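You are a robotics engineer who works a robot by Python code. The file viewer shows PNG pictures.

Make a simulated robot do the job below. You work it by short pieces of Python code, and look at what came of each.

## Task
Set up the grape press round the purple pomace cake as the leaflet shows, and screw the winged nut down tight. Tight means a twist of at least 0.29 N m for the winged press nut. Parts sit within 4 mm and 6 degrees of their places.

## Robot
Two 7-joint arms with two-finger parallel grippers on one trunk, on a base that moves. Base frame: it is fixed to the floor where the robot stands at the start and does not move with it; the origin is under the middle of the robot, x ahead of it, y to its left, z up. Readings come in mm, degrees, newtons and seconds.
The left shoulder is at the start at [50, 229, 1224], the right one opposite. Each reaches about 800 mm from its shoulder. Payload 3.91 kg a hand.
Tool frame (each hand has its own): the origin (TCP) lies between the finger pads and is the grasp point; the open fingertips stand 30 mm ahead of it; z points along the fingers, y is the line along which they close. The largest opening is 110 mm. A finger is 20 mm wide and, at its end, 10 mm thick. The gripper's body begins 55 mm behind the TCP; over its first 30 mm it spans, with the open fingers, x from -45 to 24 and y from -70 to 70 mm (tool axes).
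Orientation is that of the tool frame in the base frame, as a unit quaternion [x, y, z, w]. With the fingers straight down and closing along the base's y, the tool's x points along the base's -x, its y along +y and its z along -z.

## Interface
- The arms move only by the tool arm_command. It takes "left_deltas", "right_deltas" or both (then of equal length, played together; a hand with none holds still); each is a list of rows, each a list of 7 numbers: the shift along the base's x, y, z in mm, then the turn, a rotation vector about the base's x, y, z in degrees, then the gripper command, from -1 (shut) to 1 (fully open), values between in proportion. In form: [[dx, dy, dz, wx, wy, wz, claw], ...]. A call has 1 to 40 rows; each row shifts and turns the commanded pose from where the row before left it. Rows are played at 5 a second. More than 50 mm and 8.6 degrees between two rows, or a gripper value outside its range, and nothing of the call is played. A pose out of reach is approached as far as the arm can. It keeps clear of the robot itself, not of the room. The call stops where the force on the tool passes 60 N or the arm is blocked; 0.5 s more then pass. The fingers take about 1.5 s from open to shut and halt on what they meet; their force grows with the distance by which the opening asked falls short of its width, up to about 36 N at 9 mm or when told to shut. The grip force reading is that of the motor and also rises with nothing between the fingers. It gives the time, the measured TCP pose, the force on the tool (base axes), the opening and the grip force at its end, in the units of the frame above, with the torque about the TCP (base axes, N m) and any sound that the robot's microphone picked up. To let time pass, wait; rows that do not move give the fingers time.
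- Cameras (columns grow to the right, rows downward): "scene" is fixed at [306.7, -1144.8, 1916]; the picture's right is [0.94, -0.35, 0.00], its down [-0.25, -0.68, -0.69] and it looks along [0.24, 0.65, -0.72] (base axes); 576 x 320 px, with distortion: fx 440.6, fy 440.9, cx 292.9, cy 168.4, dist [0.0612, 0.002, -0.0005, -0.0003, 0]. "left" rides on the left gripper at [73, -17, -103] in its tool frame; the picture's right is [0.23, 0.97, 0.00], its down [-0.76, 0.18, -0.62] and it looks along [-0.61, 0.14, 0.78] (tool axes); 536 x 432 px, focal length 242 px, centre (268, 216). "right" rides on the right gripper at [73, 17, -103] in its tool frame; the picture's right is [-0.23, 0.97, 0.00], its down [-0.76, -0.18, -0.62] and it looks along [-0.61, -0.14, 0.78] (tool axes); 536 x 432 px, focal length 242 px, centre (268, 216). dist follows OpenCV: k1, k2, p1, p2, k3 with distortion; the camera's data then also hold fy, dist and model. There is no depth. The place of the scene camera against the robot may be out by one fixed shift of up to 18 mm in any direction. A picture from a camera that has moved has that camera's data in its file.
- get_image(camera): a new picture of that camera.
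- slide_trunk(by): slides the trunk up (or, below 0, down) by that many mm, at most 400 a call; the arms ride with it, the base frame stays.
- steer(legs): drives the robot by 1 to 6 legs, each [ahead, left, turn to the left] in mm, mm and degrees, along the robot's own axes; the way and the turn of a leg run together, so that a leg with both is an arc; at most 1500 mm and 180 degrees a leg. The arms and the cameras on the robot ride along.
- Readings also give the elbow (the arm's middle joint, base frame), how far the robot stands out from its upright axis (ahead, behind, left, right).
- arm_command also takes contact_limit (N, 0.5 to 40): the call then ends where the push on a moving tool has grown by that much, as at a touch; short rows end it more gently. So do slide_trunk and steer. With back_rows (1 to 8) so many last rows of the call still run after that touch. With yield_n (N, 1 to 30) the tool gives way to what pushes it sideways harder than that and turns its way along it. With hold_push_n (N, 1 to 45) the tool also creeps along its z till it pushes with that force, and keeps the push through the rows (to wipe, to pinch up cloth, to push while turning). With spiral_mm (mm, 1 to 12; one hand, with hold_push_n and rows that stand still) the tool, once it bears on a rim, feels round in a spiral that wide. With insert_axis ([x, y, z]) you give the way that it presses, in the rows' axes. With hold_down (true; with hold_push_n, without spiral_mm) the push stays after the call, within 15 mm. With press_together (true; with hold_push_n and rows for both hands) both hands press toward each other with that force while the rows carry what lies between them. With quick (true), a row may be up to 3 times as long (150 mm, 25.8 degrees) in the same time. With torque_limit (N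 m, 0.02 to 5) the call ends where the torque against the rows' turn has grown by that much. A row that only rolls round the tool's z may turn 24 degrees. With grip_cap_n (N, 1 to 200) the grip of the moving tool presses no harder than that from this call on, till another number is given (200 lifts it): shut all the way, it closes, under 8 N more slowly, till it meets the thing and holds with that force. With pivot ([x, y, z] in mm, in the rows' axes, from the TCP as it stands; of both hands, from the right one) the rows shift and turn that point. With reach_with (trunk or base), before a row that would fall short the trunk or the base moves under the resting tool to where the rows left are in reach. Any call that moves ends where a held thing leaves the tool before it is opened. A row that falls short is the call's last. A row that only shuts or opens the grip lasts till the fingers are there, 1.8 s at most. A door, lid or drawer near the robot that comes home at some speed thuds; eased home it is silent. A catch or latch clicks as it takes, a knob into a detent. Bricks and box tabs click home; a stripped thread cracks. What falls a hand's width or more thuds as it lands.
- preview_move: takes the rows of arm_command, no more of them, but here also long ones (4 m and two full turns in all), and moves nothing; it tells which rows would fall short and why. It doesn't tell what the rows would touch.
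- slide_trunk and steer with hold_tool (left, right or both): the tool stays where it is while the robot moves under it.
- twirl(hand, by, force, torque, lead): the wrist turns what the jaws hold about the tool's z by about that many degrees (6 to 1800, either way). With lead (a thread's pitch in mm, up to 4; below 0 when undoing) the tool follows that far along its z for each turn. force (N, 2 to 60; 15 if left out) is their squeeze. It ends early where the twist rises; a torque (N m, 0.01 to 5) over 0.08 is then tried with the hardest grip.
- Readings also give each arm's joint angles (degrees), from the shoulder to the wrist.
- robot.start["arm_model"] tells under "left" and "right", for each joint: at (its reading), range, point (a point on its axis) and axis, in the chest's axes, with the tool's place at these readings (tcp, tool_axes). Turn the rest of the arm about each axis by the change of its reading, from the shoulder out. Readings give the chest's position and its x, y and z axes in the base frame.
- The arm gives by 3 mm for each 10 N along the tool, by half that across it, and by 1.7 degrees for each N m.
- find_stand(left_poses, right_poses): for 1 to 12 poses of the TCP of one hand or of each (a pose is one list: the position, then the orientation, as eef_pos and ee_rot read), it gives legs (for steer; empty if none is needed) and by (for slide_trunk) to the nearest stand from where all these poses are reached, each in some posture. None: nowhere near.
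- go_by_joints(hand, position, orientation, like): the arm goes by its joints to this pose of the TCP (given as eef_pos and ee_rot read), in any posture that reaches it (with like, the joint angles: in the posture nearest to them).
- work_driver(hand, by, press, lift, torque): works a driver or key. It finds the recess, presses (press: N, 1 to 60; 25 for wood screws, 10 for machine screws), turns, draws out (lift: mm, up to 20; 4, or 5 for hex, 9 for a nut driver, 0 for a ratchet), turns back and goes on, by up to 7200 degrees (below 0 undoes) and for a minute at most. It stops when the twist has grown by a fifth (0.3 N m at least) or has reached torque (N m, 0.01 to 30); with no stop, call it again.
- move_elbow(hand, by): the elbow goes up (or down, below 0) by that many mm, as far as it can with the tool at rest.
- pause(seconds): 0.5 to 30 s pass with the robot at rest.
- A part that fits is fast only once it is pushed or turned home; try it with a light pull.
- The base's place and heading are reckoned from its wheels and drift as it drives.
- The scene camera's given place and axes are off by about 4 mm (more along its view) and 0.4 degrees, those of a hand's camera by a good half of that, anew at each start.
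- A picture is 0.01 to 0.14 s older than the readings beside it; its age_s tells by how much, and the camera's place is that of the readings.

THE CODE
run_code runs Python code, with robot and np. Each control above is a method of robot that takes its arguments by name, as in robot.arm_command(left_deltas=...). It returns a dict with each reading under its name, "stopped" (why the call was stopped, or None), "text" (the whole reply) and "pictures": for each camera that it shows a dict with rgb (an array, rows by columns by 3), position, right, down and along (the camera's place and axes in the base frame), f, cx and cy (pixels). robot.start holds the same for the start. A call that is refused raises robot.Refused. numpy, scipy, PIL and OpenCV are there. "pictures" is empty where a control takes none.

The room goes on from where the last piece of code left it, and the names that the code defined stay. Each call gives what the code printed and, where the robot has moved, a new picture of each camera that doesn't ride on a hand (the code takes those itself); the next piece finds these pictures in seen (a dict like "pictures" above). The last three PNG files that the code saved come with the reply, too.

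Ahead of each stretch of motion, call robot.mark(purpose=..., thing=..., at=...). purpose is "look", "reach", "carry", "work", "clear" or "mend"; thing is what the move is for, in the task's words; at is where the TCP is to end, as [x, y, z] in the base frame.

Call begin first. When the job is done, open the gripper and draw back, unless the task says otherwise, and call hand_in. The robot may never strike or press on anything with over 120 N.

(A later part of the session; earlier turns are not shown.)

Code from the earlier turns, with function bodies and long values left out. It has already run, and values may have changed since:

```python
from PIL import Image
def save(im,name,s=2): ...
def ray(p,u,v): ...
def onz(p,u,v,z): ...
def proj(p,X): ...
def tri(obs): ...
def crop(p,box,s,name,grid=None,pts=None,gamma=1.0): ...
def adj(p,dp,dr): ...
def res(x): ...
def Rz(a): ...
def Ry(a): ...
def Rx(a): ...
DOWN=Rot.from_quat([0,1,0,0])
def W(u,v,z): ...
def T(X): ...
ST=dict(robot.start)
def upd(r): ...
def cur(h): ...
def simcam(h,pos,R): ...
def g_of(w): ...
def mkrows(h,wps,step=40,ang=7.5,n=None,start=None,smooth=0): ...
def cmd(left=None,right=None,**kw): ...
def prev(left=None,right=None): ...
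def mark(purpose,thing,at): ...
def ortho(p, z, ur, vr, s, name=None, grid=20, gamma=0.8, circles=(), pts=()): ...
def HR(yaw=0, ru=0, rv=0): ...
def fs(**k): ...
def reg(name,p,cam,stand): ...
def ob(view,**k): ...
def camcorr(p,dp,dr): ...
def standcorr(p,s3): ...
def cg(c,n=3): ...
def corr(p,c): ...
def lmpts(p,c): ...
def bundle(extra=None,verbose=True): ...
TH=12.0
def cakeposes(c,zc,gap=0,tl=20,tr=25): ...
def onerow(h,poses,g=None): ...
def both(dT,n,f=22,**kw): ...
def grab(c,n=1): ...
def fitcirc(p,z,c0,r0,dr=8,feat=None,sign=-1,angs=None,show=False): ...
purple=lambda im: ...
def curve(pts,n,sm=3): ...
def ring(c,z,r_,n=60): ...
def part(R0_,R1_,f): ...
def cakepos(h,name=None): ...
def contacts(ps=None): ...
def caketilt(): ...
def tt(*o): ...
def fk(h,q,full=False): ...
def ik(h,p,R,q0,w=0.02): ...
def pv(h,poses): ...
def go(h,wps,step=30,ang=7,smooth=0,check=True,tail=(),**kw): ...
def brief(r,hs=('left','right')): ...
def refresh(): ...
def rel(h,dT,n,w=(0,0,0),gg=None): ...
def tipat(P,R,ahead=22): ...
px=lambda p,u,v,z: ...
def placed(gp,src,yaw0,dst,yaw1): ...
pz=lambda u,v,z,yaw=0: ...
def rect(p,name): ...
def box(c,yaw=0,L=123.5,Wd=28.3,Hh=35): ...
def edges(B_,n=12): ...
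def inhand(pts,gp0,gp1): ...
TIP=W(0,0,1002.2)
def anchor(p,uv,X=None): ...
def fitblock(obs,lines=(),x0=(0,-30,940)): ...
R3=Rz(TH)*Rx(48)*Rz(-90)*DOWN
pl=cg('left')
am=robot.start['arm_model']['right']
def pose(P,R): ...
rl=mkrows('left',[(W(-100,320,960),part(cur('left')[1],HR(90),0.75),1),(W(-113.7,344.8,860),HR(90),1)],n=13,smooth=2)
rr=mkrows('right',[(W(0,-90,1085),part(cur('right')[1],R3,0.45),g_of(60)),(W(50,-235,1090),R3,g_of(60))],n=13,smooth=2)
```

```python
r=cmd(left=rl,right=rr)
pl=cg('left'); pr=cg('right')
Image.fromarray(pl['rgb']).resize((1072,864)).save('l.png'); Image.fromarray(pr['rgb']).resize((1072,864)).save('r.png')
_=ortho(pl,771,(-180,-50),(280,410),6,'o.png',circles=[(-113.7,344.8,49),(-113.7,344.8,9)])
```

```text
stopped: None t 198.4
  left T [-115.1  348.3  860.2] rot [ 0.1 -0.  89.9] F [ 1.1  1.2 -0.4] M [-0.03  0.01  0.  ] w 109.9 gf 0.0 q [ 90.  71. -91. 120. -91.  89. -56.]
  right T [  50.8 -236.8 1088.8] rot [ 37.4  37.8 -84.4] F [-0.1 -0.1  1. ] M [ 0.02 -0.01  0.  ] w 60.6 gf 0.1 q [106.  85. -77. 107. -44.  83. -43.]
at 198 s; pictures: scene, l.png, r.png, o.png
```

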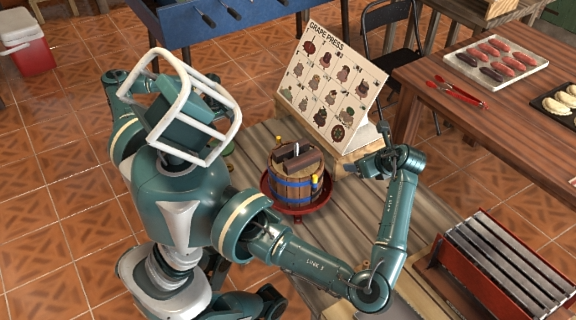

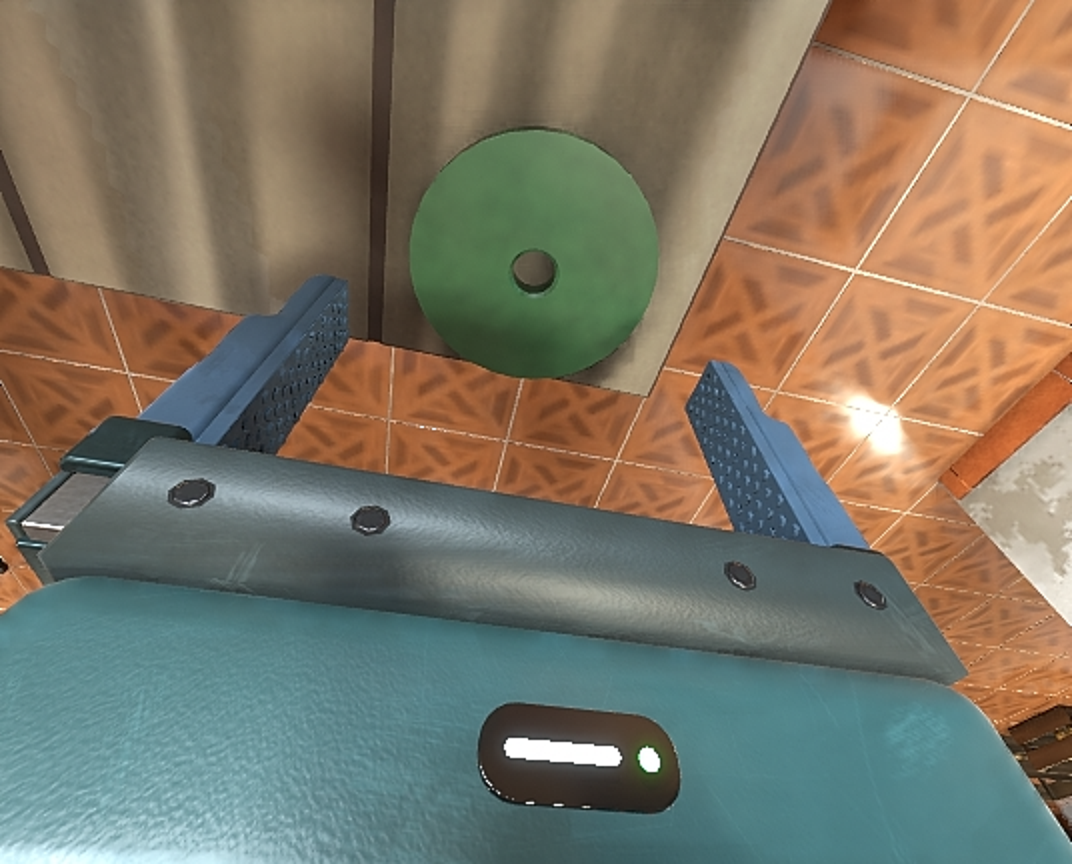

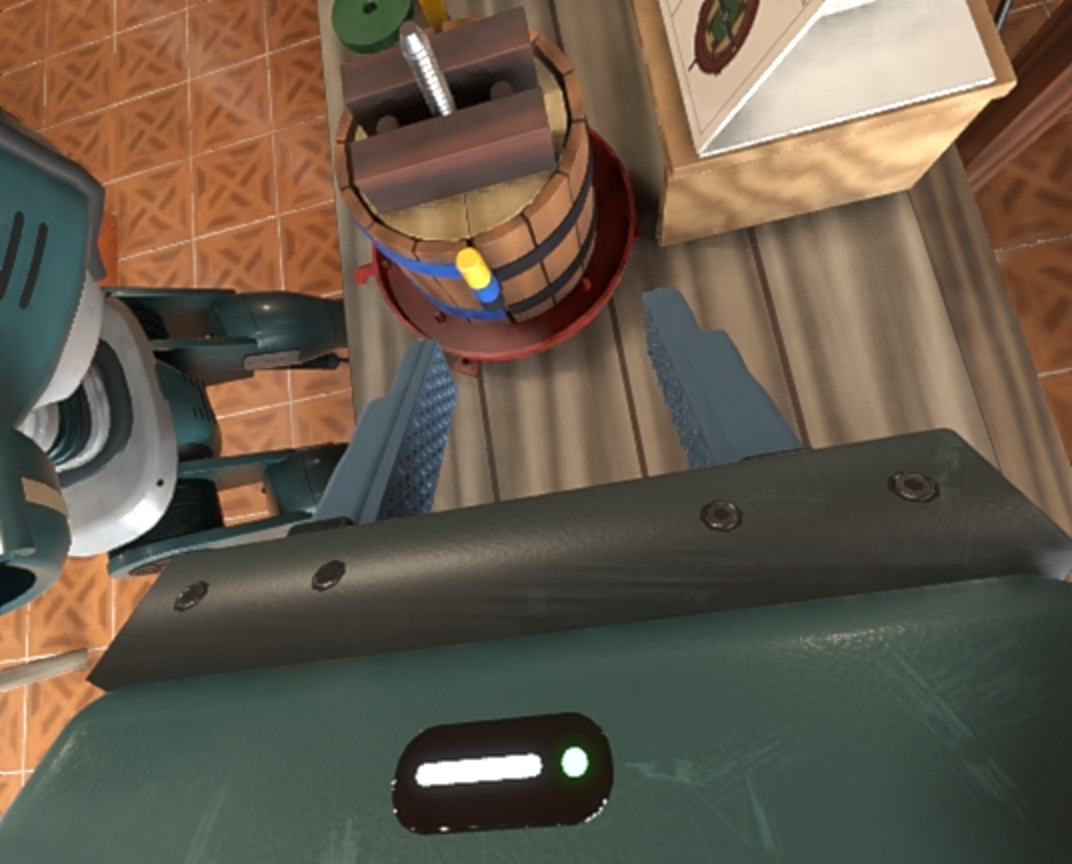

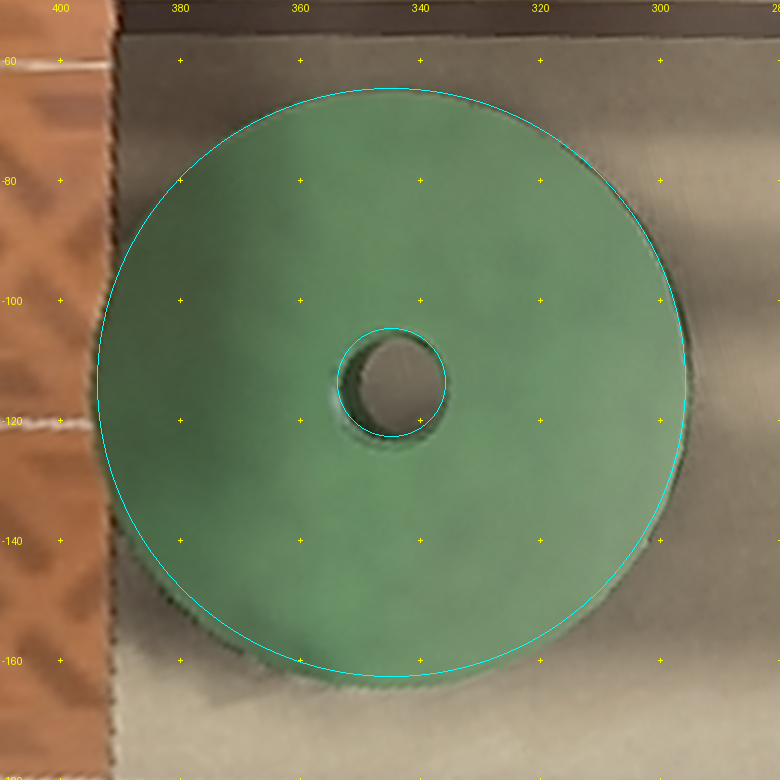

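```python
gfeat=lambda im:im[...,1]-im[...,0]
print(fitcirc(pl,771,(-114.5,345),49.5,dr=5,feat=gfeat,sign=-1)[:3])
print(proj(pr,TIP))
crop(pr,(150,0,330,130),6,'r.png',grid=10,pts=proj(pr,np.array([TIP]+[W(a,b,959.5) for a in(-63,63) for b in(-44.5,-15,15,44.5)]+[W(a,-44.5,925) for a in(-63,63)])),gamma=.7)
_=ortho(pr,959.5,(-100,100),(-100,100),4,'o.png',gamma=.6,pts=[(a,b) for a in(-63,63) for b in(-44.5,-15,15,44.5)])
r=robot.get_image(camera='left'); print([k for k in r]); 
```

```text
(array([-114.92,  345.14,   49.85]), 115, 120)
[[202.07827722  12.05698132]]
['stopped', 'text', 'taken', 'pictures']
at 198 s; pictures: r.png, o.png
```

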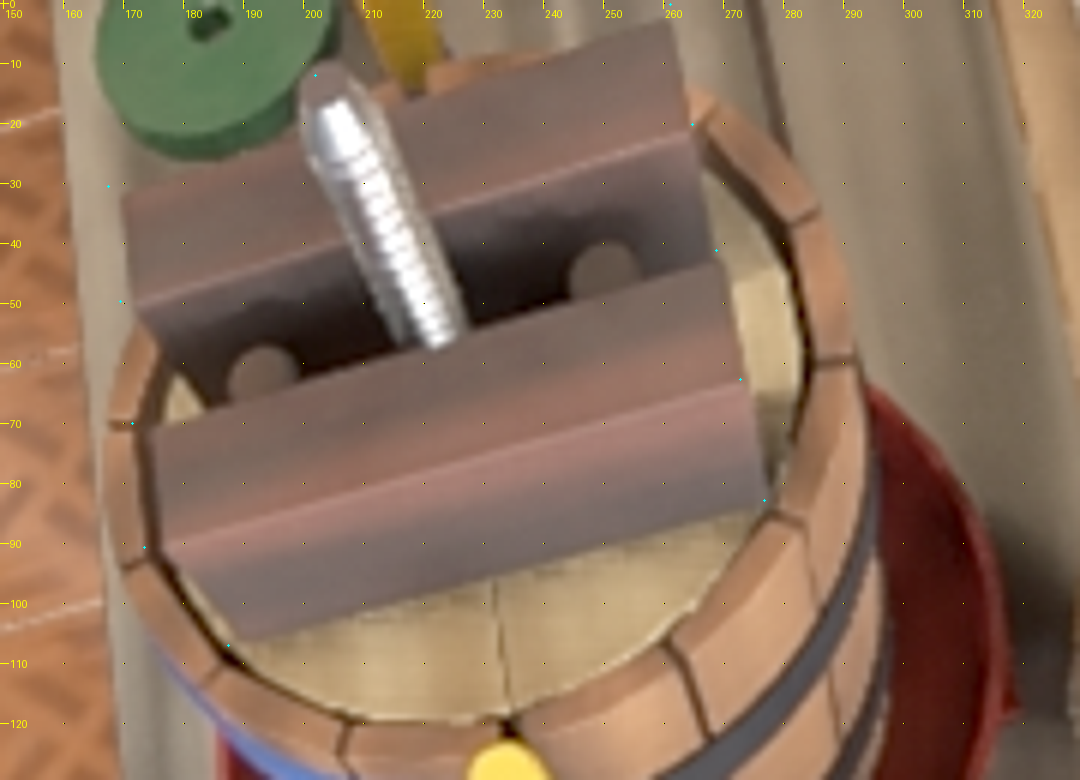

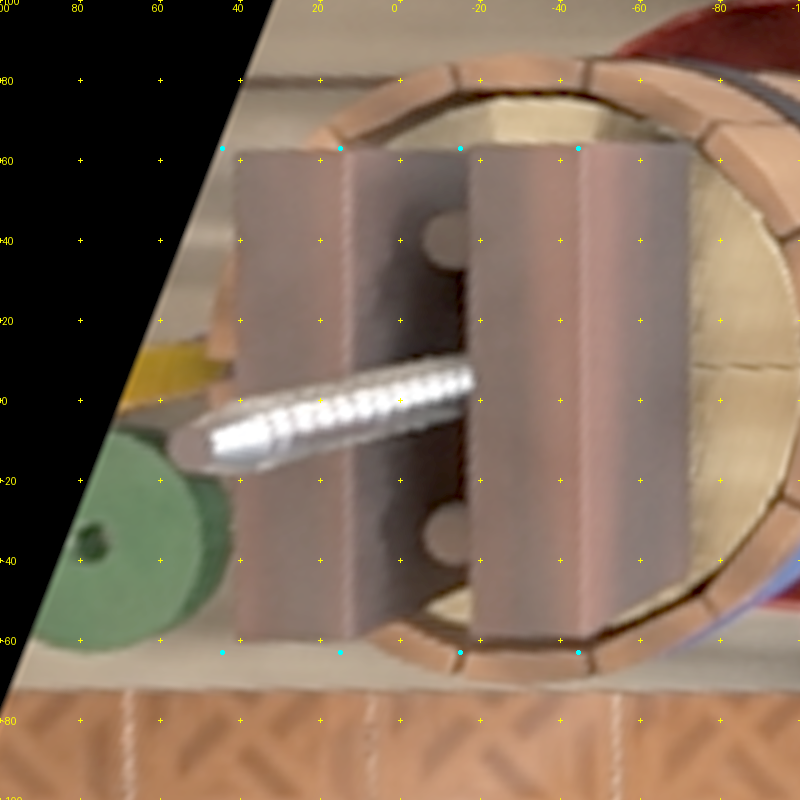

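```python
CAMT={'left':np.array([73,-17,-103.]),'right':np.array([73,17,-103.])}
def settle(h):
    p=robot.get_image(camera=h)['pictures'][h]
    X=np.array(p['position'])-cur(h)[1].apply(CAMT[h]); return X
print(T(settle('left')),T(cur('left')[0]),T(settle('right')),T(cur('right')[0]))
GP=np.array([-114.9,345.1])
mark('reach','green plate',W(*GP,791.5))
r=go('left',[(W(*GP,810),HR(90),1,4)])
pl=cg('left'); print(fitcirc(pl,771,(-114.5,345),49.5,dr=5,feat=gfeat,sign=-1)[:3], T(settle('left')))
Image.fromarray(pl['rgb']).resize((1072,864)).save('l.png')
```

```text
[-115.2  347.5  860. ] [-115.1  348.3  860.2] [  50.6 -236.6 1088.7] [  50.8 -236.8 1088.8]
stopped: None t 199.6
  left T [-115.   343.   809.6] rot [-0.  -0.1 89.9] F [-0.6 -0.3  0.1] M [-0.02 -0.06 -0.02] w 109.9 gf 0.1 q [ 84.  69. -94. 120. -97.  82. -55.]
  elbow [-370.  497. 1040.] chest z 1057.6
(array([-113.87,  345.01,   49.75]), 108, 120) [-112.7  343.   809.8]
at 200 s; pictures: scene, l.png
```

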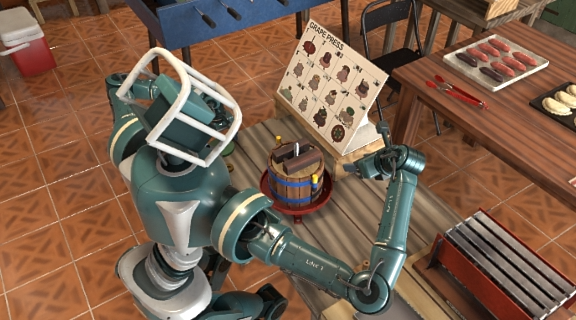

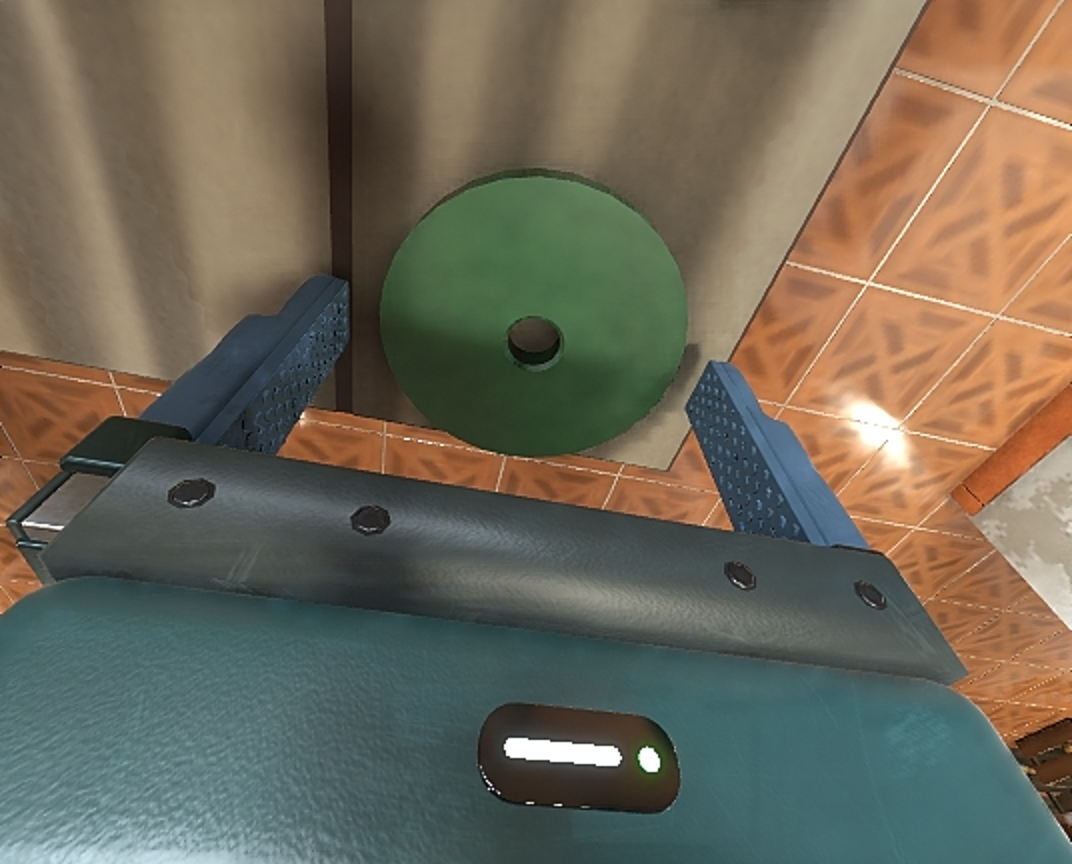

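```python
for i in range(2):
    pl=cg('left'); c_=fitcirc(pl,771,(-114.5,345),49.5,dr=5,feat=gfeat,sign=-1)[:3]; print(c_, T(settle('left')))
print(fitcirc(pl,771,(-114.5,345),9.5,dr=3,sign=1)[:3])
_=ortho(pl,771,(-180,-50),(280,410),6,'o.png',circles=[tuple(c_[0])])
p,R=cur('left'); p=settle('left')
crop(pl,(140,70,400,250),4,'l.png',pts=proj(pl,np.array([p+R.apply([a,b,30]) for a in(-10,10) for b in(-55,55)])))
```

```text
(array([-113.87,  345.01,   49.74]), 109, 120) [-112.7  343.   809.8]
(array([-113.86,  345.05,   49.74]), 107, 120) [-112.7  343.   809.8]
(array([-113.45,  343.76,    9.  ]), 107, 120)
at 200 s; pictures: o.png, l.png
```

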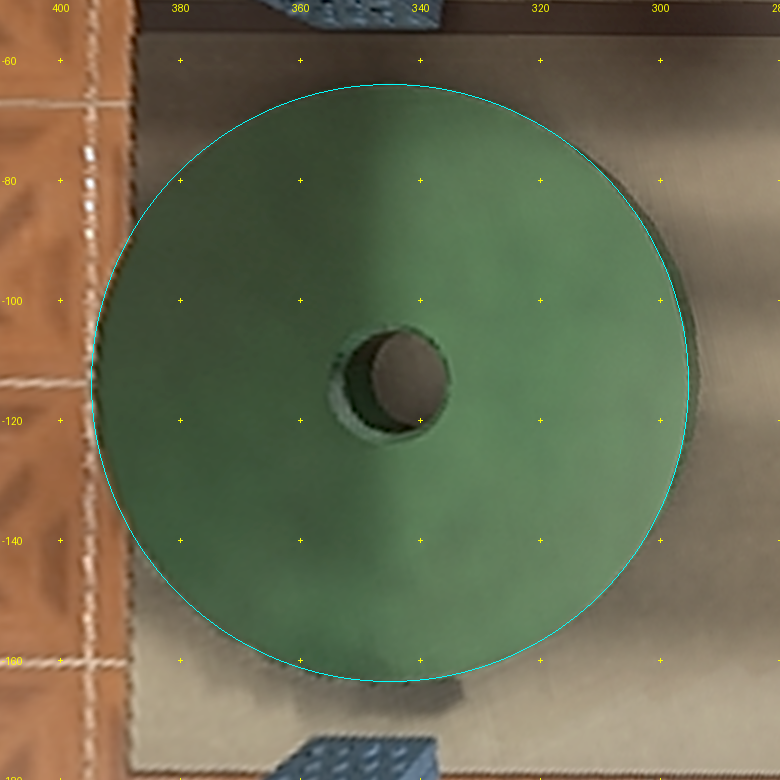

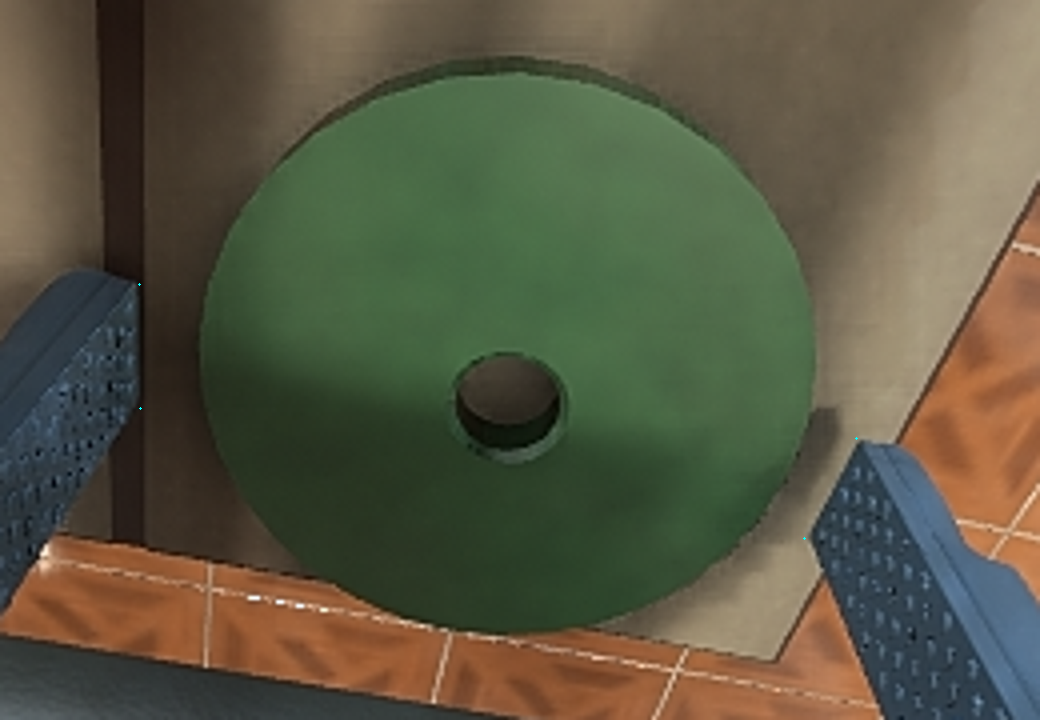

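```python
mark('reach','green plate',W(-113.6,345,791.5))
r=cmd(left=rel('left',[-0.8,2.0,-6],1)+rel('left',[0,0,-12.3],3),contact_limit=5)
print(T(settle('left')))
if r['stopped'] is None:
    r=cmd(left=[[0,0,0,0,0,0,-1.]]*2,grip_cap_n=200)
pl=cg('left'); c_=fitcirc(pl,771,(-114.5,345),49.5,dr=5,feat=gfeat,sign=-1)[:3]; print(c_, T(settle('left')))
crop(pl,(140,70,400,270),4,'l.png')
```

```text
stopped: None t 200.9
  left T [-113.9  345.7  793.1] rot [-0.  -0.1 89.9] F [-0.6  0.1  0.4] M [ 0.01 -0.   -0.01] w 109.9 gf 0.0 q [ 82.  69. -95. 119. -99.  80. -55.]
[-114.6  344.6  792.4]
stopped: None t 201.9
  left T [-113.9  345.8  793.2] rot [-0.  -0.1 89.9] F [ 0.5 -0.4 -0.4] M [-0.03 -0.03  0.  ] w 99.4 gf 36.1 q [ 82.  69. -95. 119. -99.  80. -55.]
  extra {'left_mean force': [-0.12, -0.15, 0.12], 'right_mean force': [0.33, 0.06, 0.1]}
(array([-114.74,  345.38,   49.93]), 104, 120) [-114.6  344.7  792.4]
at 202 s; pictures: scene, l.png
```

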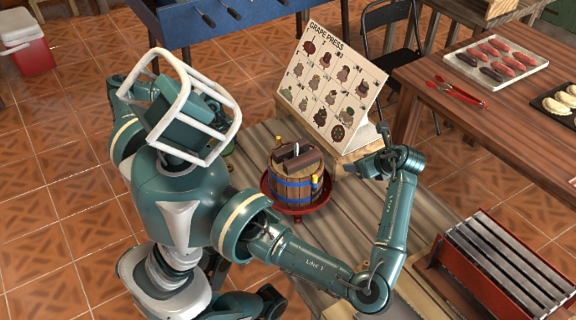

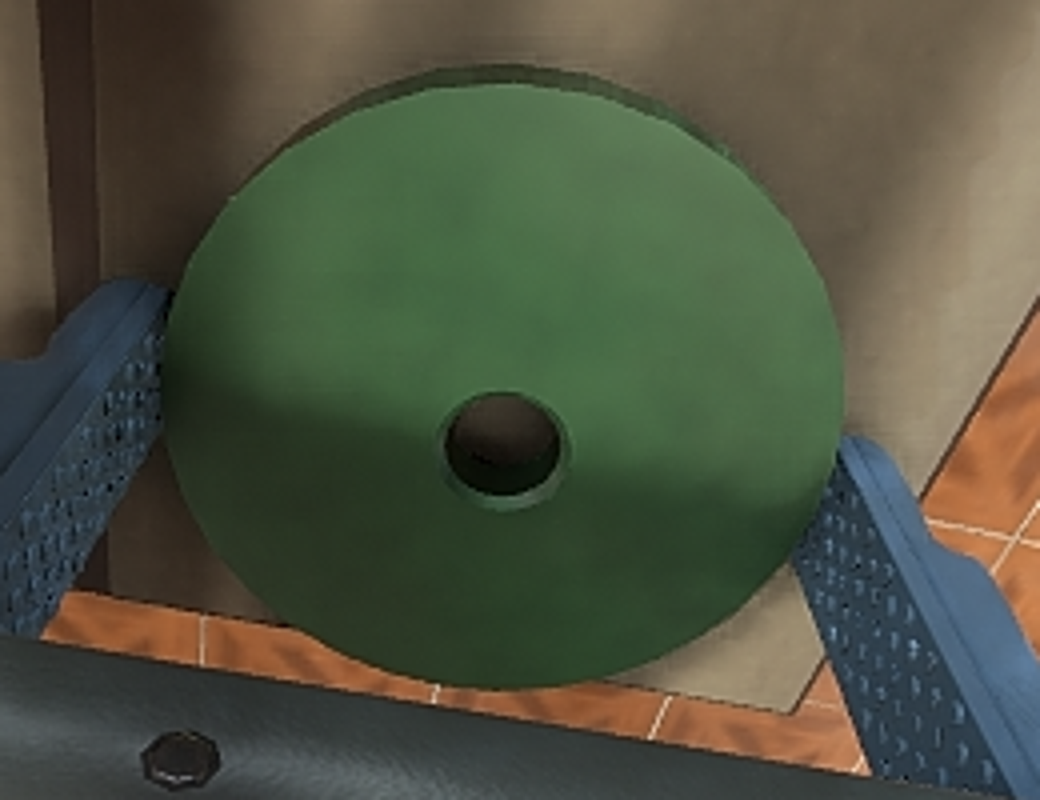

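```python
PG0=pl; PGtcp=settle('left'); PGR=cur('left')[1]
mark('carry','green plate',W(0,-0.5,993))
r=go('left',[(W(-113.5,344,825),HR(90),-1,3),(W(-95,290,950),HR(90),-1),(W(-45,135,1058),HR(90),-1),(W(-5,14,1060),HR(90),-1),(W(0,-0.5,1047),HR(90),-1,2)],step=26,smooth=2,tail=[-1,-1])
pl=cg('left'); pr=cg('right'); print(T(settle('left')))
crop(pl,(140,70,400,270),4,'l.png'); Image.fromarray(pr['rgb']).resize((1072,864)).save('r.png')
```

```text
stopped: None t 207.0
  left T [  -0.7   -1.  1044. ] rot [-0.  -0.1 89.9] F [ 0.7 -0.  -6.8] M [-0.01  0.01  0.05] w 99.4 gf 35.7 q [113.   2. -85.  82. -68.  98. -24.]
  extra {'left_mean force': [0.43, -0.27, -6.37], 'right_mean force': [-0.34, -0.19, -0.08]}
  elbow [-141.  264. 1182.] chest z 1057.9
[  -0.7   -0.3 1044.1]
at 207 s; pictures: scene, l.png, r.png
```

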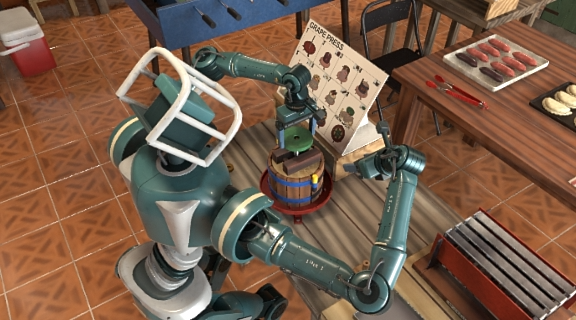

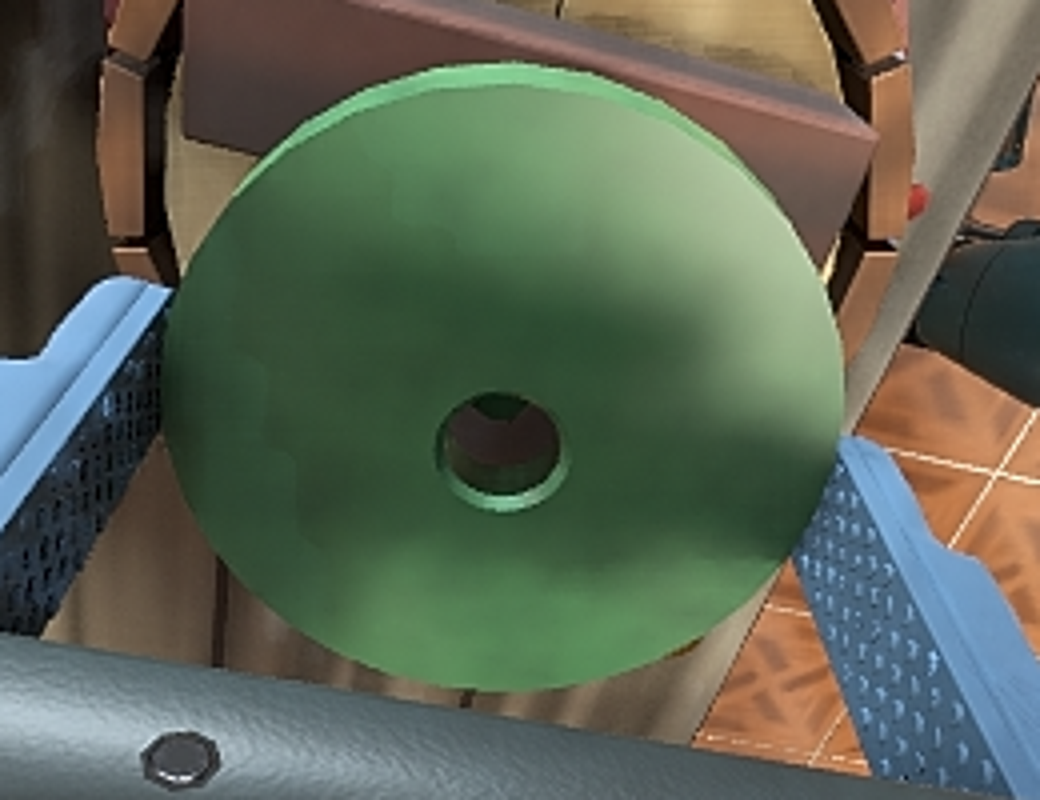

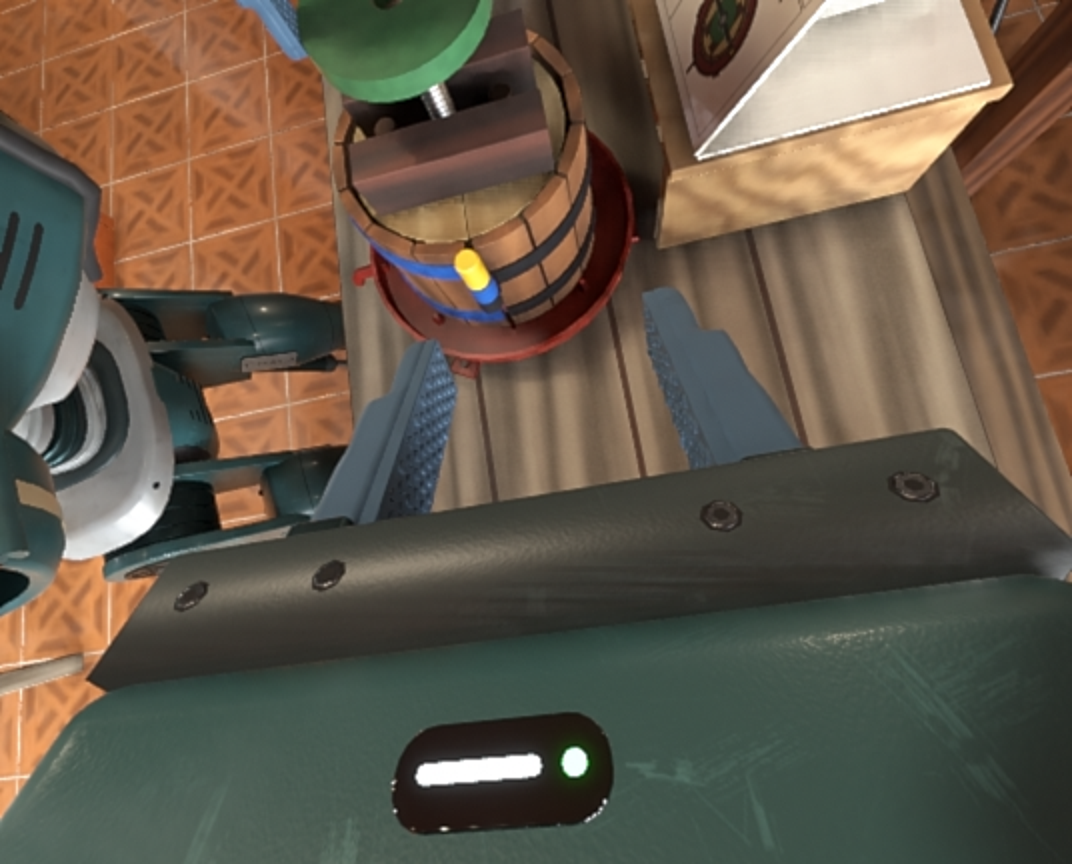

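```python
zt=1044-21.4
print('left',fitcirc(pl,zt,(0,0),49.8,dr=5,feat=gfeat,sign=-1)[:3])
_=ortho(pl,959.5,(-100,100),(-100,100),4,'o.png',gamma=.6,pts=[(a,b) for a in(-61,61) for b in(-44,-15,15,44)])
_=ortho(pl,929,(-120,120),(-120,120),4,'o2.png',gamma=.6,circles=[(0,0,90),(0,0,80)])
cir=lambda c,r_,z:np.array([W(c[0]+r_*np.cos(a),c[1]+r_*np.sin(a),z) for a in np.radians(np.arange(0,360,10))])
crop(pr,(130,0,310,130),6,'r.png',pts=proj(pr,np.r_[cir((0,0),50,zt),cir((0,0),50,zt-12),[W(0,0,z) for z in range(940,1002,5)],[W(a,b,959.5) for a in(-61,61) for b in(-44,-15)]]),gamma=.7)
```

```text
left (array([-1.02,  0.22, 50.02]), 85, 120)
at 207 s; pictures: o.png, o2.png, r.png
```

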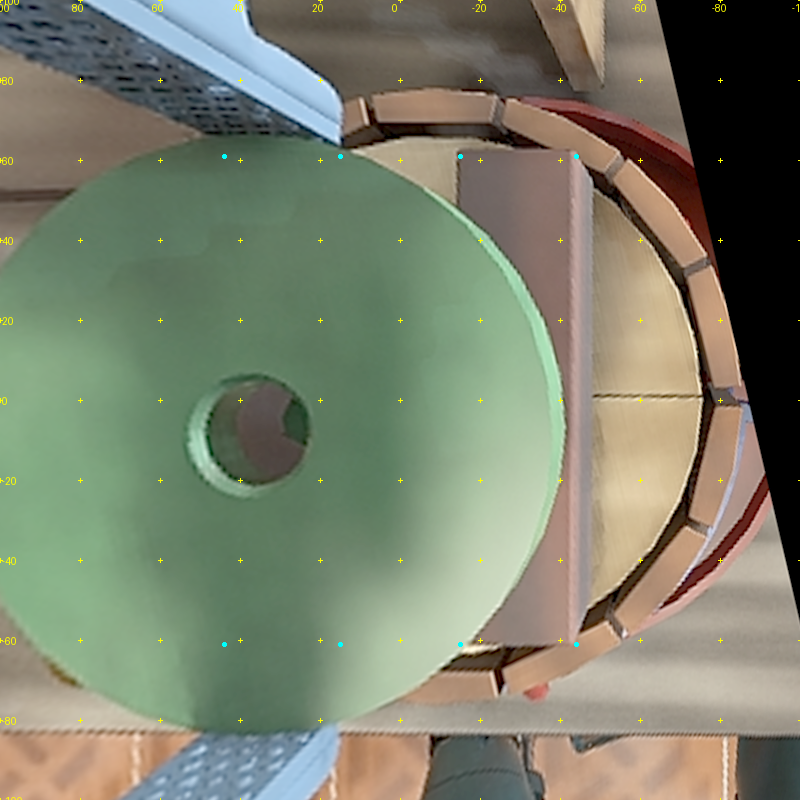

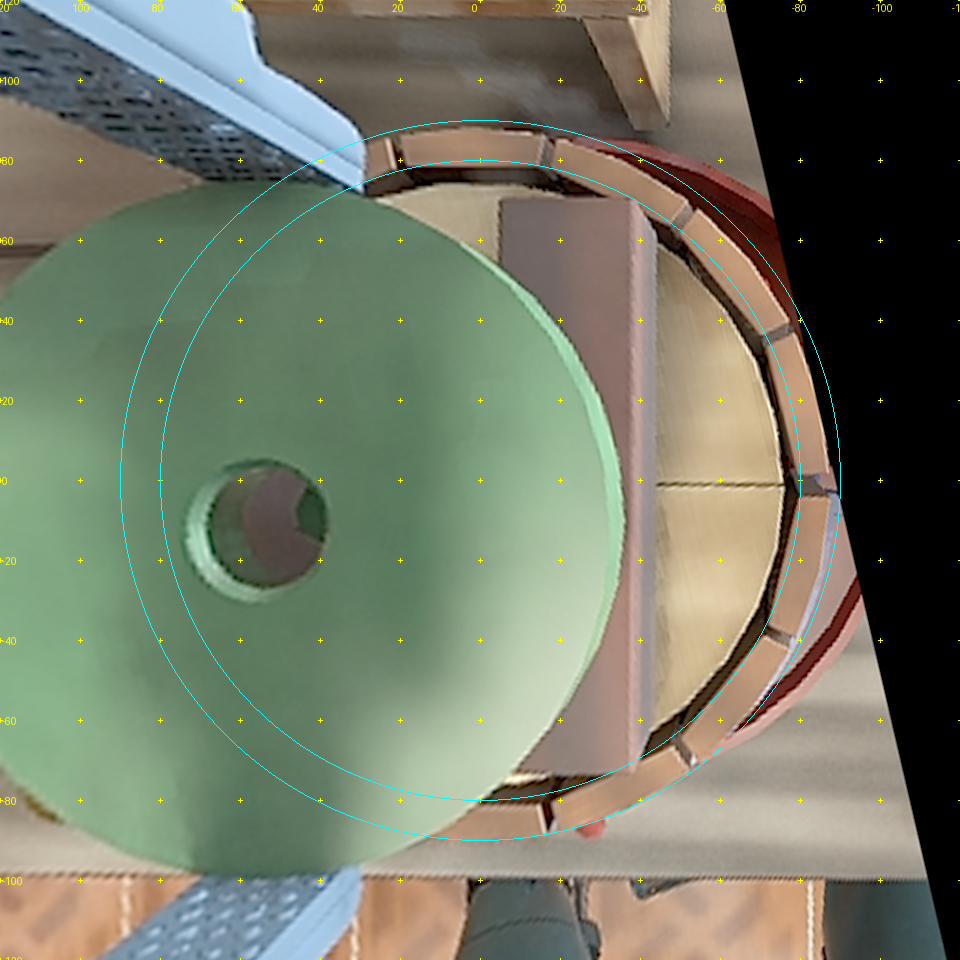

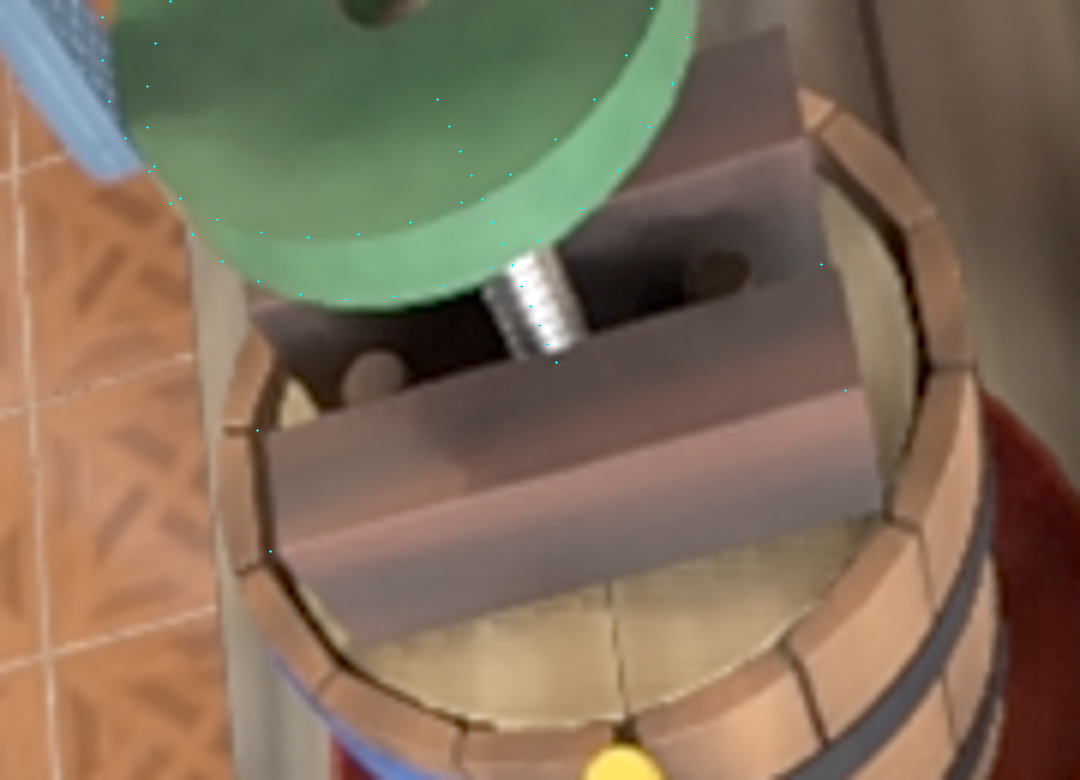

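```python
mark('carry','green plate',W(0,0,993))
r=cmd(left=rel('left',[0.5,0.8,-6],1)+rel('left',[0,0,-40],8)+rel('left',[0,0,-10],5),contact_limit=6)
pl=cg('left'); pr=cg('right'); print(T(settle('left')))
crop(pl,(140,70,400,270),4,'l.png'); crop(pr,(130,0,310,130),6,'r.png',gamma=.7)
```

```text
stopped: stopped in row 14 (left hand): the force on the tool changed by as much as was asked; the commanded pose now lies on the row's line, as far along as the tool got t 210.6
  left T [ -0.4  -1.4 993.1] rot [-0.  -0.1 89.9] F [ 0.2  0.8 -5.4] M [ 0.05 -0.03 -0.03] w 99.4 gf 35.8 q [109.   3. -89.  86. -71.  94. -22.]
  extra {'stopped in row 14 (left hand)': "the force on the tool changed by as much as was asked; the commanded pose now lies on the row's line, as far along as the tool got"}
[  0.3  -0.7 993.9]
at 211 s; pictures: scene, l.png, r.png
```

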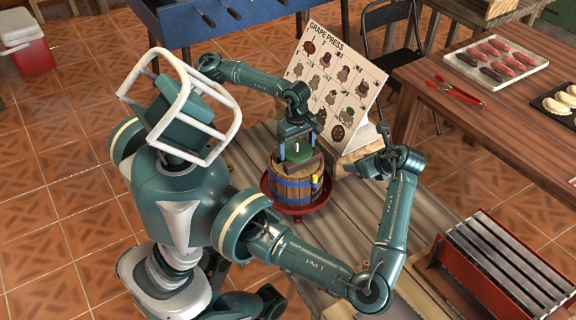

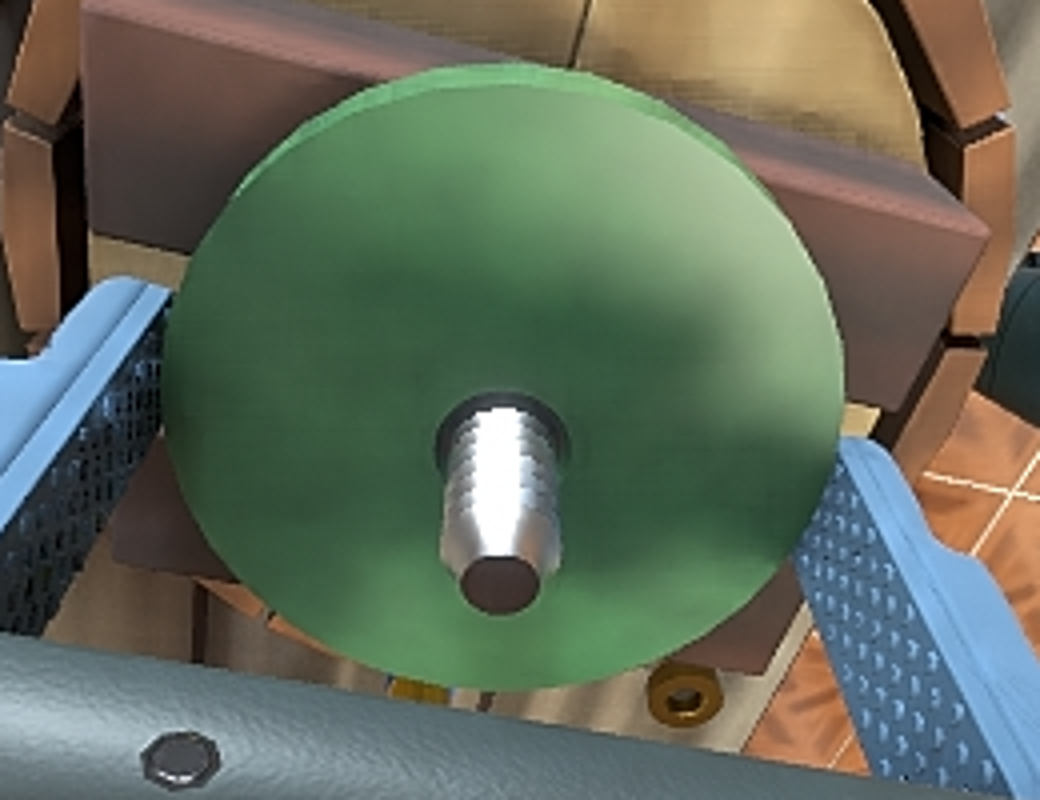

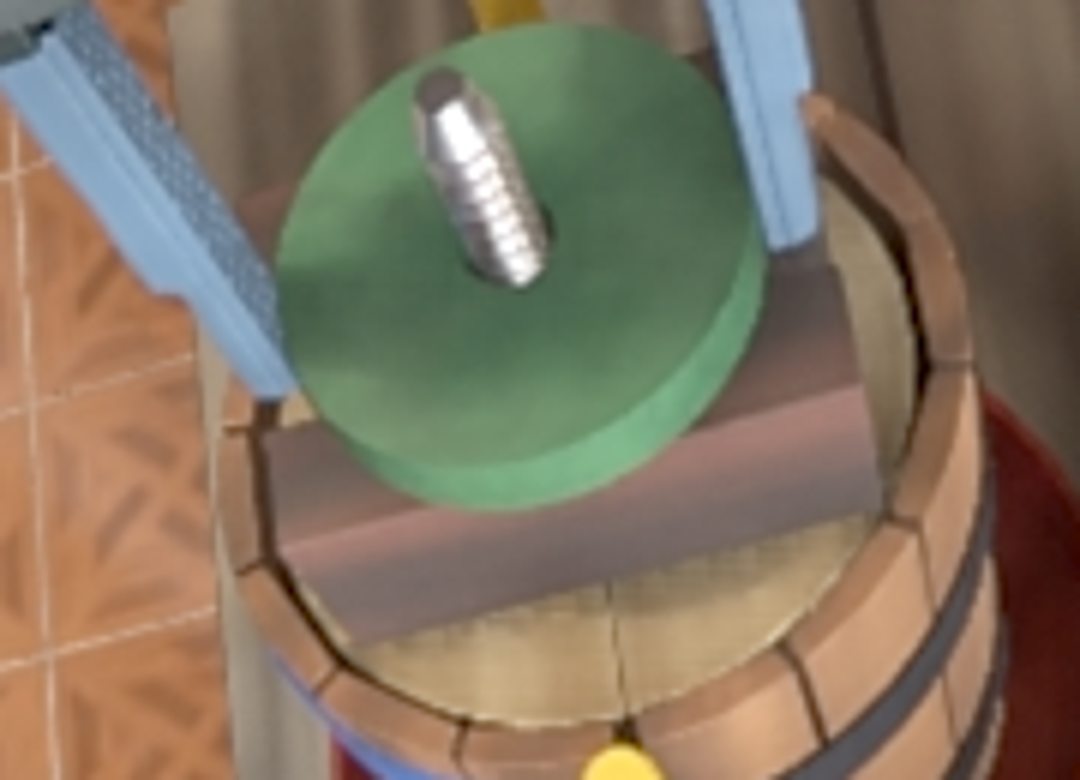

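```python
PGend=pl
mark('clear','green plate',W(0,10,1025))
r=cmd(left=[[0,0,0,0,0,0,1.]])
mark('reach','washer',W(-140.2,232,792))
r=go('left',[(W(0,-1,1018),HR(90),1,2),(W(-8,60,1030),HR(90),1),(W(-70,165,1000),HR(90),g_of(80)),(W(-135,228,880),HR(90),g_of(52)),(W(-140.2,232,815),HR(90),g_of(52),3)],step=30,smooth=1)
pl=cg('left'); pr=cg('right'); print(T(settle('left')))
crop(pl,(140,70,400,270),4,'l.png'); crop(pr,(130,0,310,130),6,'r.png',gamma=.7)
_=ortho(pl,770.5,(-175,-105),(197,267),10,'o.png',grid=10,circles=[(-140.2,232,17.5),(-140.2,232,8.5)])
```

```text
stopped: None t 211.2
  left T [ -0.7  -1.4 993.8] rot [-0.  -0.1 89.9] F [-0.4  0.2 -0.1] M [-0.   -0.02 -0.01] w 109.8 gf 0.0 q [109.   3. -89.  86. -71.  93. -22.]
  extra {'left_mean force': [-0.06, 0.0, -1.61], 'right_mean force': [0.36, -0.14, -0.07]}
stopped: None t 215.0
  left T [-141.2  233.2  813.1] rot [-0.4  0.3 90.2] F [-0.1  0.   0.1] M [-0.   -0.02  0.01] w 51.6 gf 0.1 q [  90.   57. -102.  133.  -98.   81.  -30.]
  elbow [-304.  479. 1051.] chest z 1057.6
[-139.6  231.9  813.9]
at 215 s; pictures: scene, l.png, r.png, o.png
```

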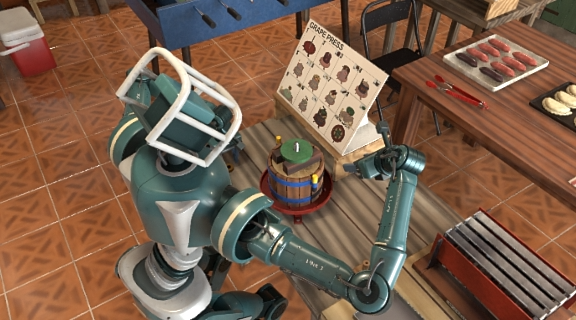

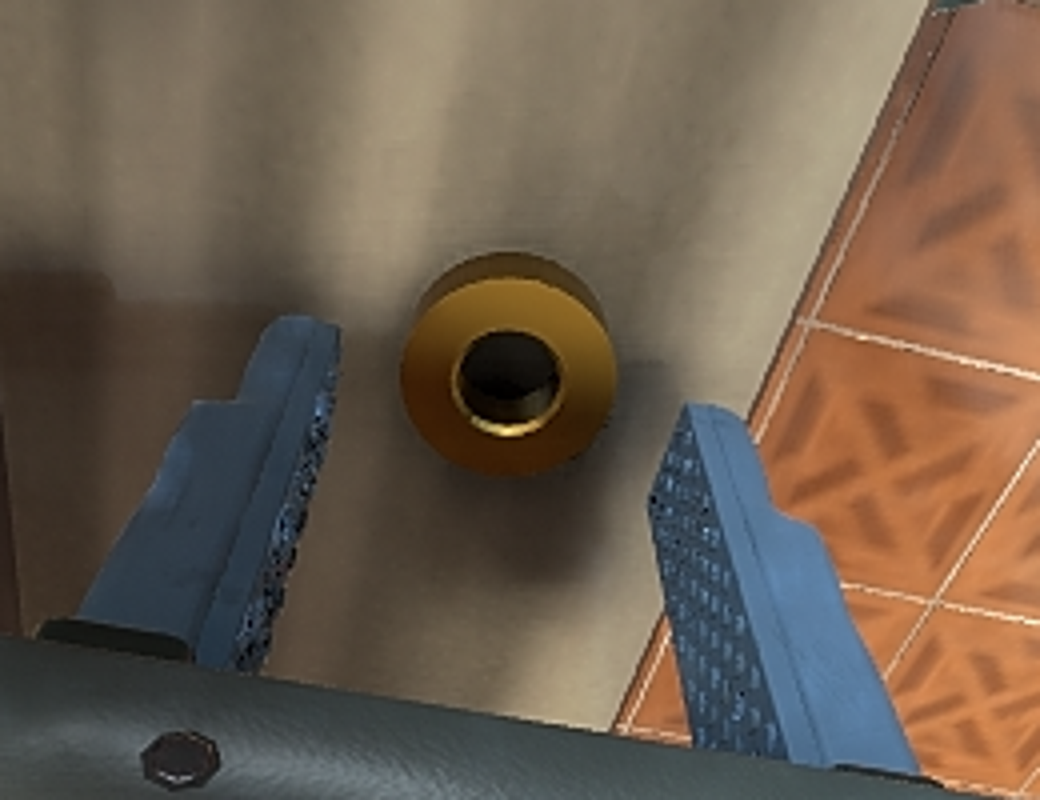

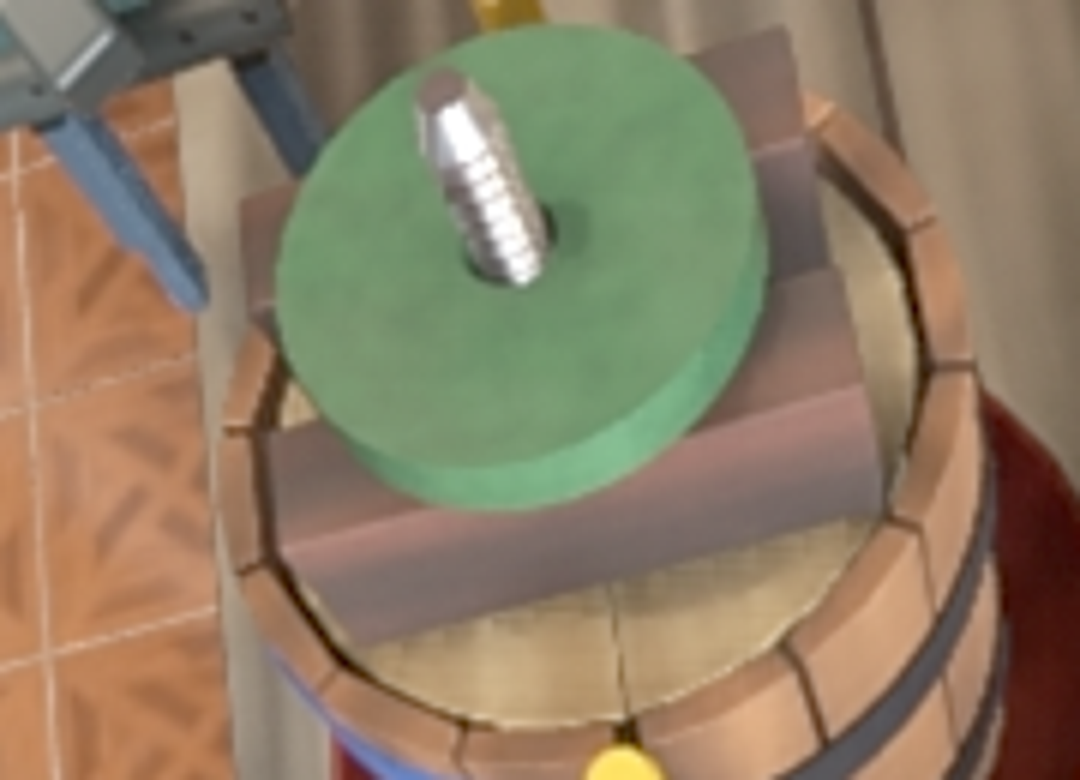

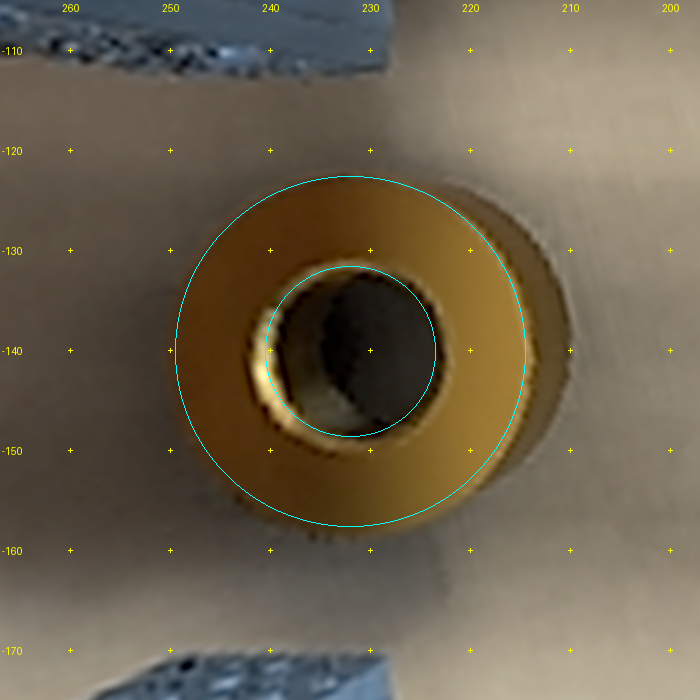

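```python
wfeat=lambda im:(im[...,0]-im[...,2])/(im.sum(2)+20)
print(fitcirc(pl,770.5,(-140.2,232),18,dr=3,feat=wfeat,sign=-1,angs=np.arange(-20,200,3))[:3])
r=cmd(left=rel('left',[-0.6,0,-10],2)+rel('left',[0,0,-12.3],3),contact_limit=5)
print(T(settle('left')))
if r['stopped'] is None:
    r=cmd(left=[[0,0,0,0,0,0,-1.]]*2)
pl=cg('left'); print(fitcirc(pl,770.5,(-140.2,232),18,dr=3,feat=wfeat,sign=-1,angs=np.arange(-20,200,3))[:3], T(settle('left')))
crop(pl,(140,70,400,270),4,'l.png')
_=ortho(pl,770.5,(-175,-105),(197,267),10,'o.png',grid=10,circles=[(*T(settle('left'))[:2],18.3)])
```

```text
(array([-140.61,  232.  ,   17.96]), 74, 74)
stopped: None t 216.4
  left T [-139.9  231.1  791.2] rot [-0.4  0.2 90.2] F [-0.3 -0.6 -0.5] M [-0.01  0.01 -0.01] w 51.6 gf 0.1 q [  87.   56. -104.  131. -102.   79.  -29.]
[-139.4  232.9  793.4]
stopped: None t 217.6
  left T [-140.   231.2  791.2] rot [-0.4  0.2 90.2] F [-0.3  0.3  0.1] M [ 0.03 -0.02  0.02] w 35.0 gf 35.9 q [  87.   56. -104.  131. -102.   79.  -29.]
  extra {'left_mean force': [-0.18, 0.07, -0.07], 'right_mean force': [0.21, -0.1, 0.07]}
(array([-139.7 ,  233.53,   18.07]), 61, 74) [-139.6  232.8  793.4]
at 218 s; pictures: scene, l.png, o.png
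```

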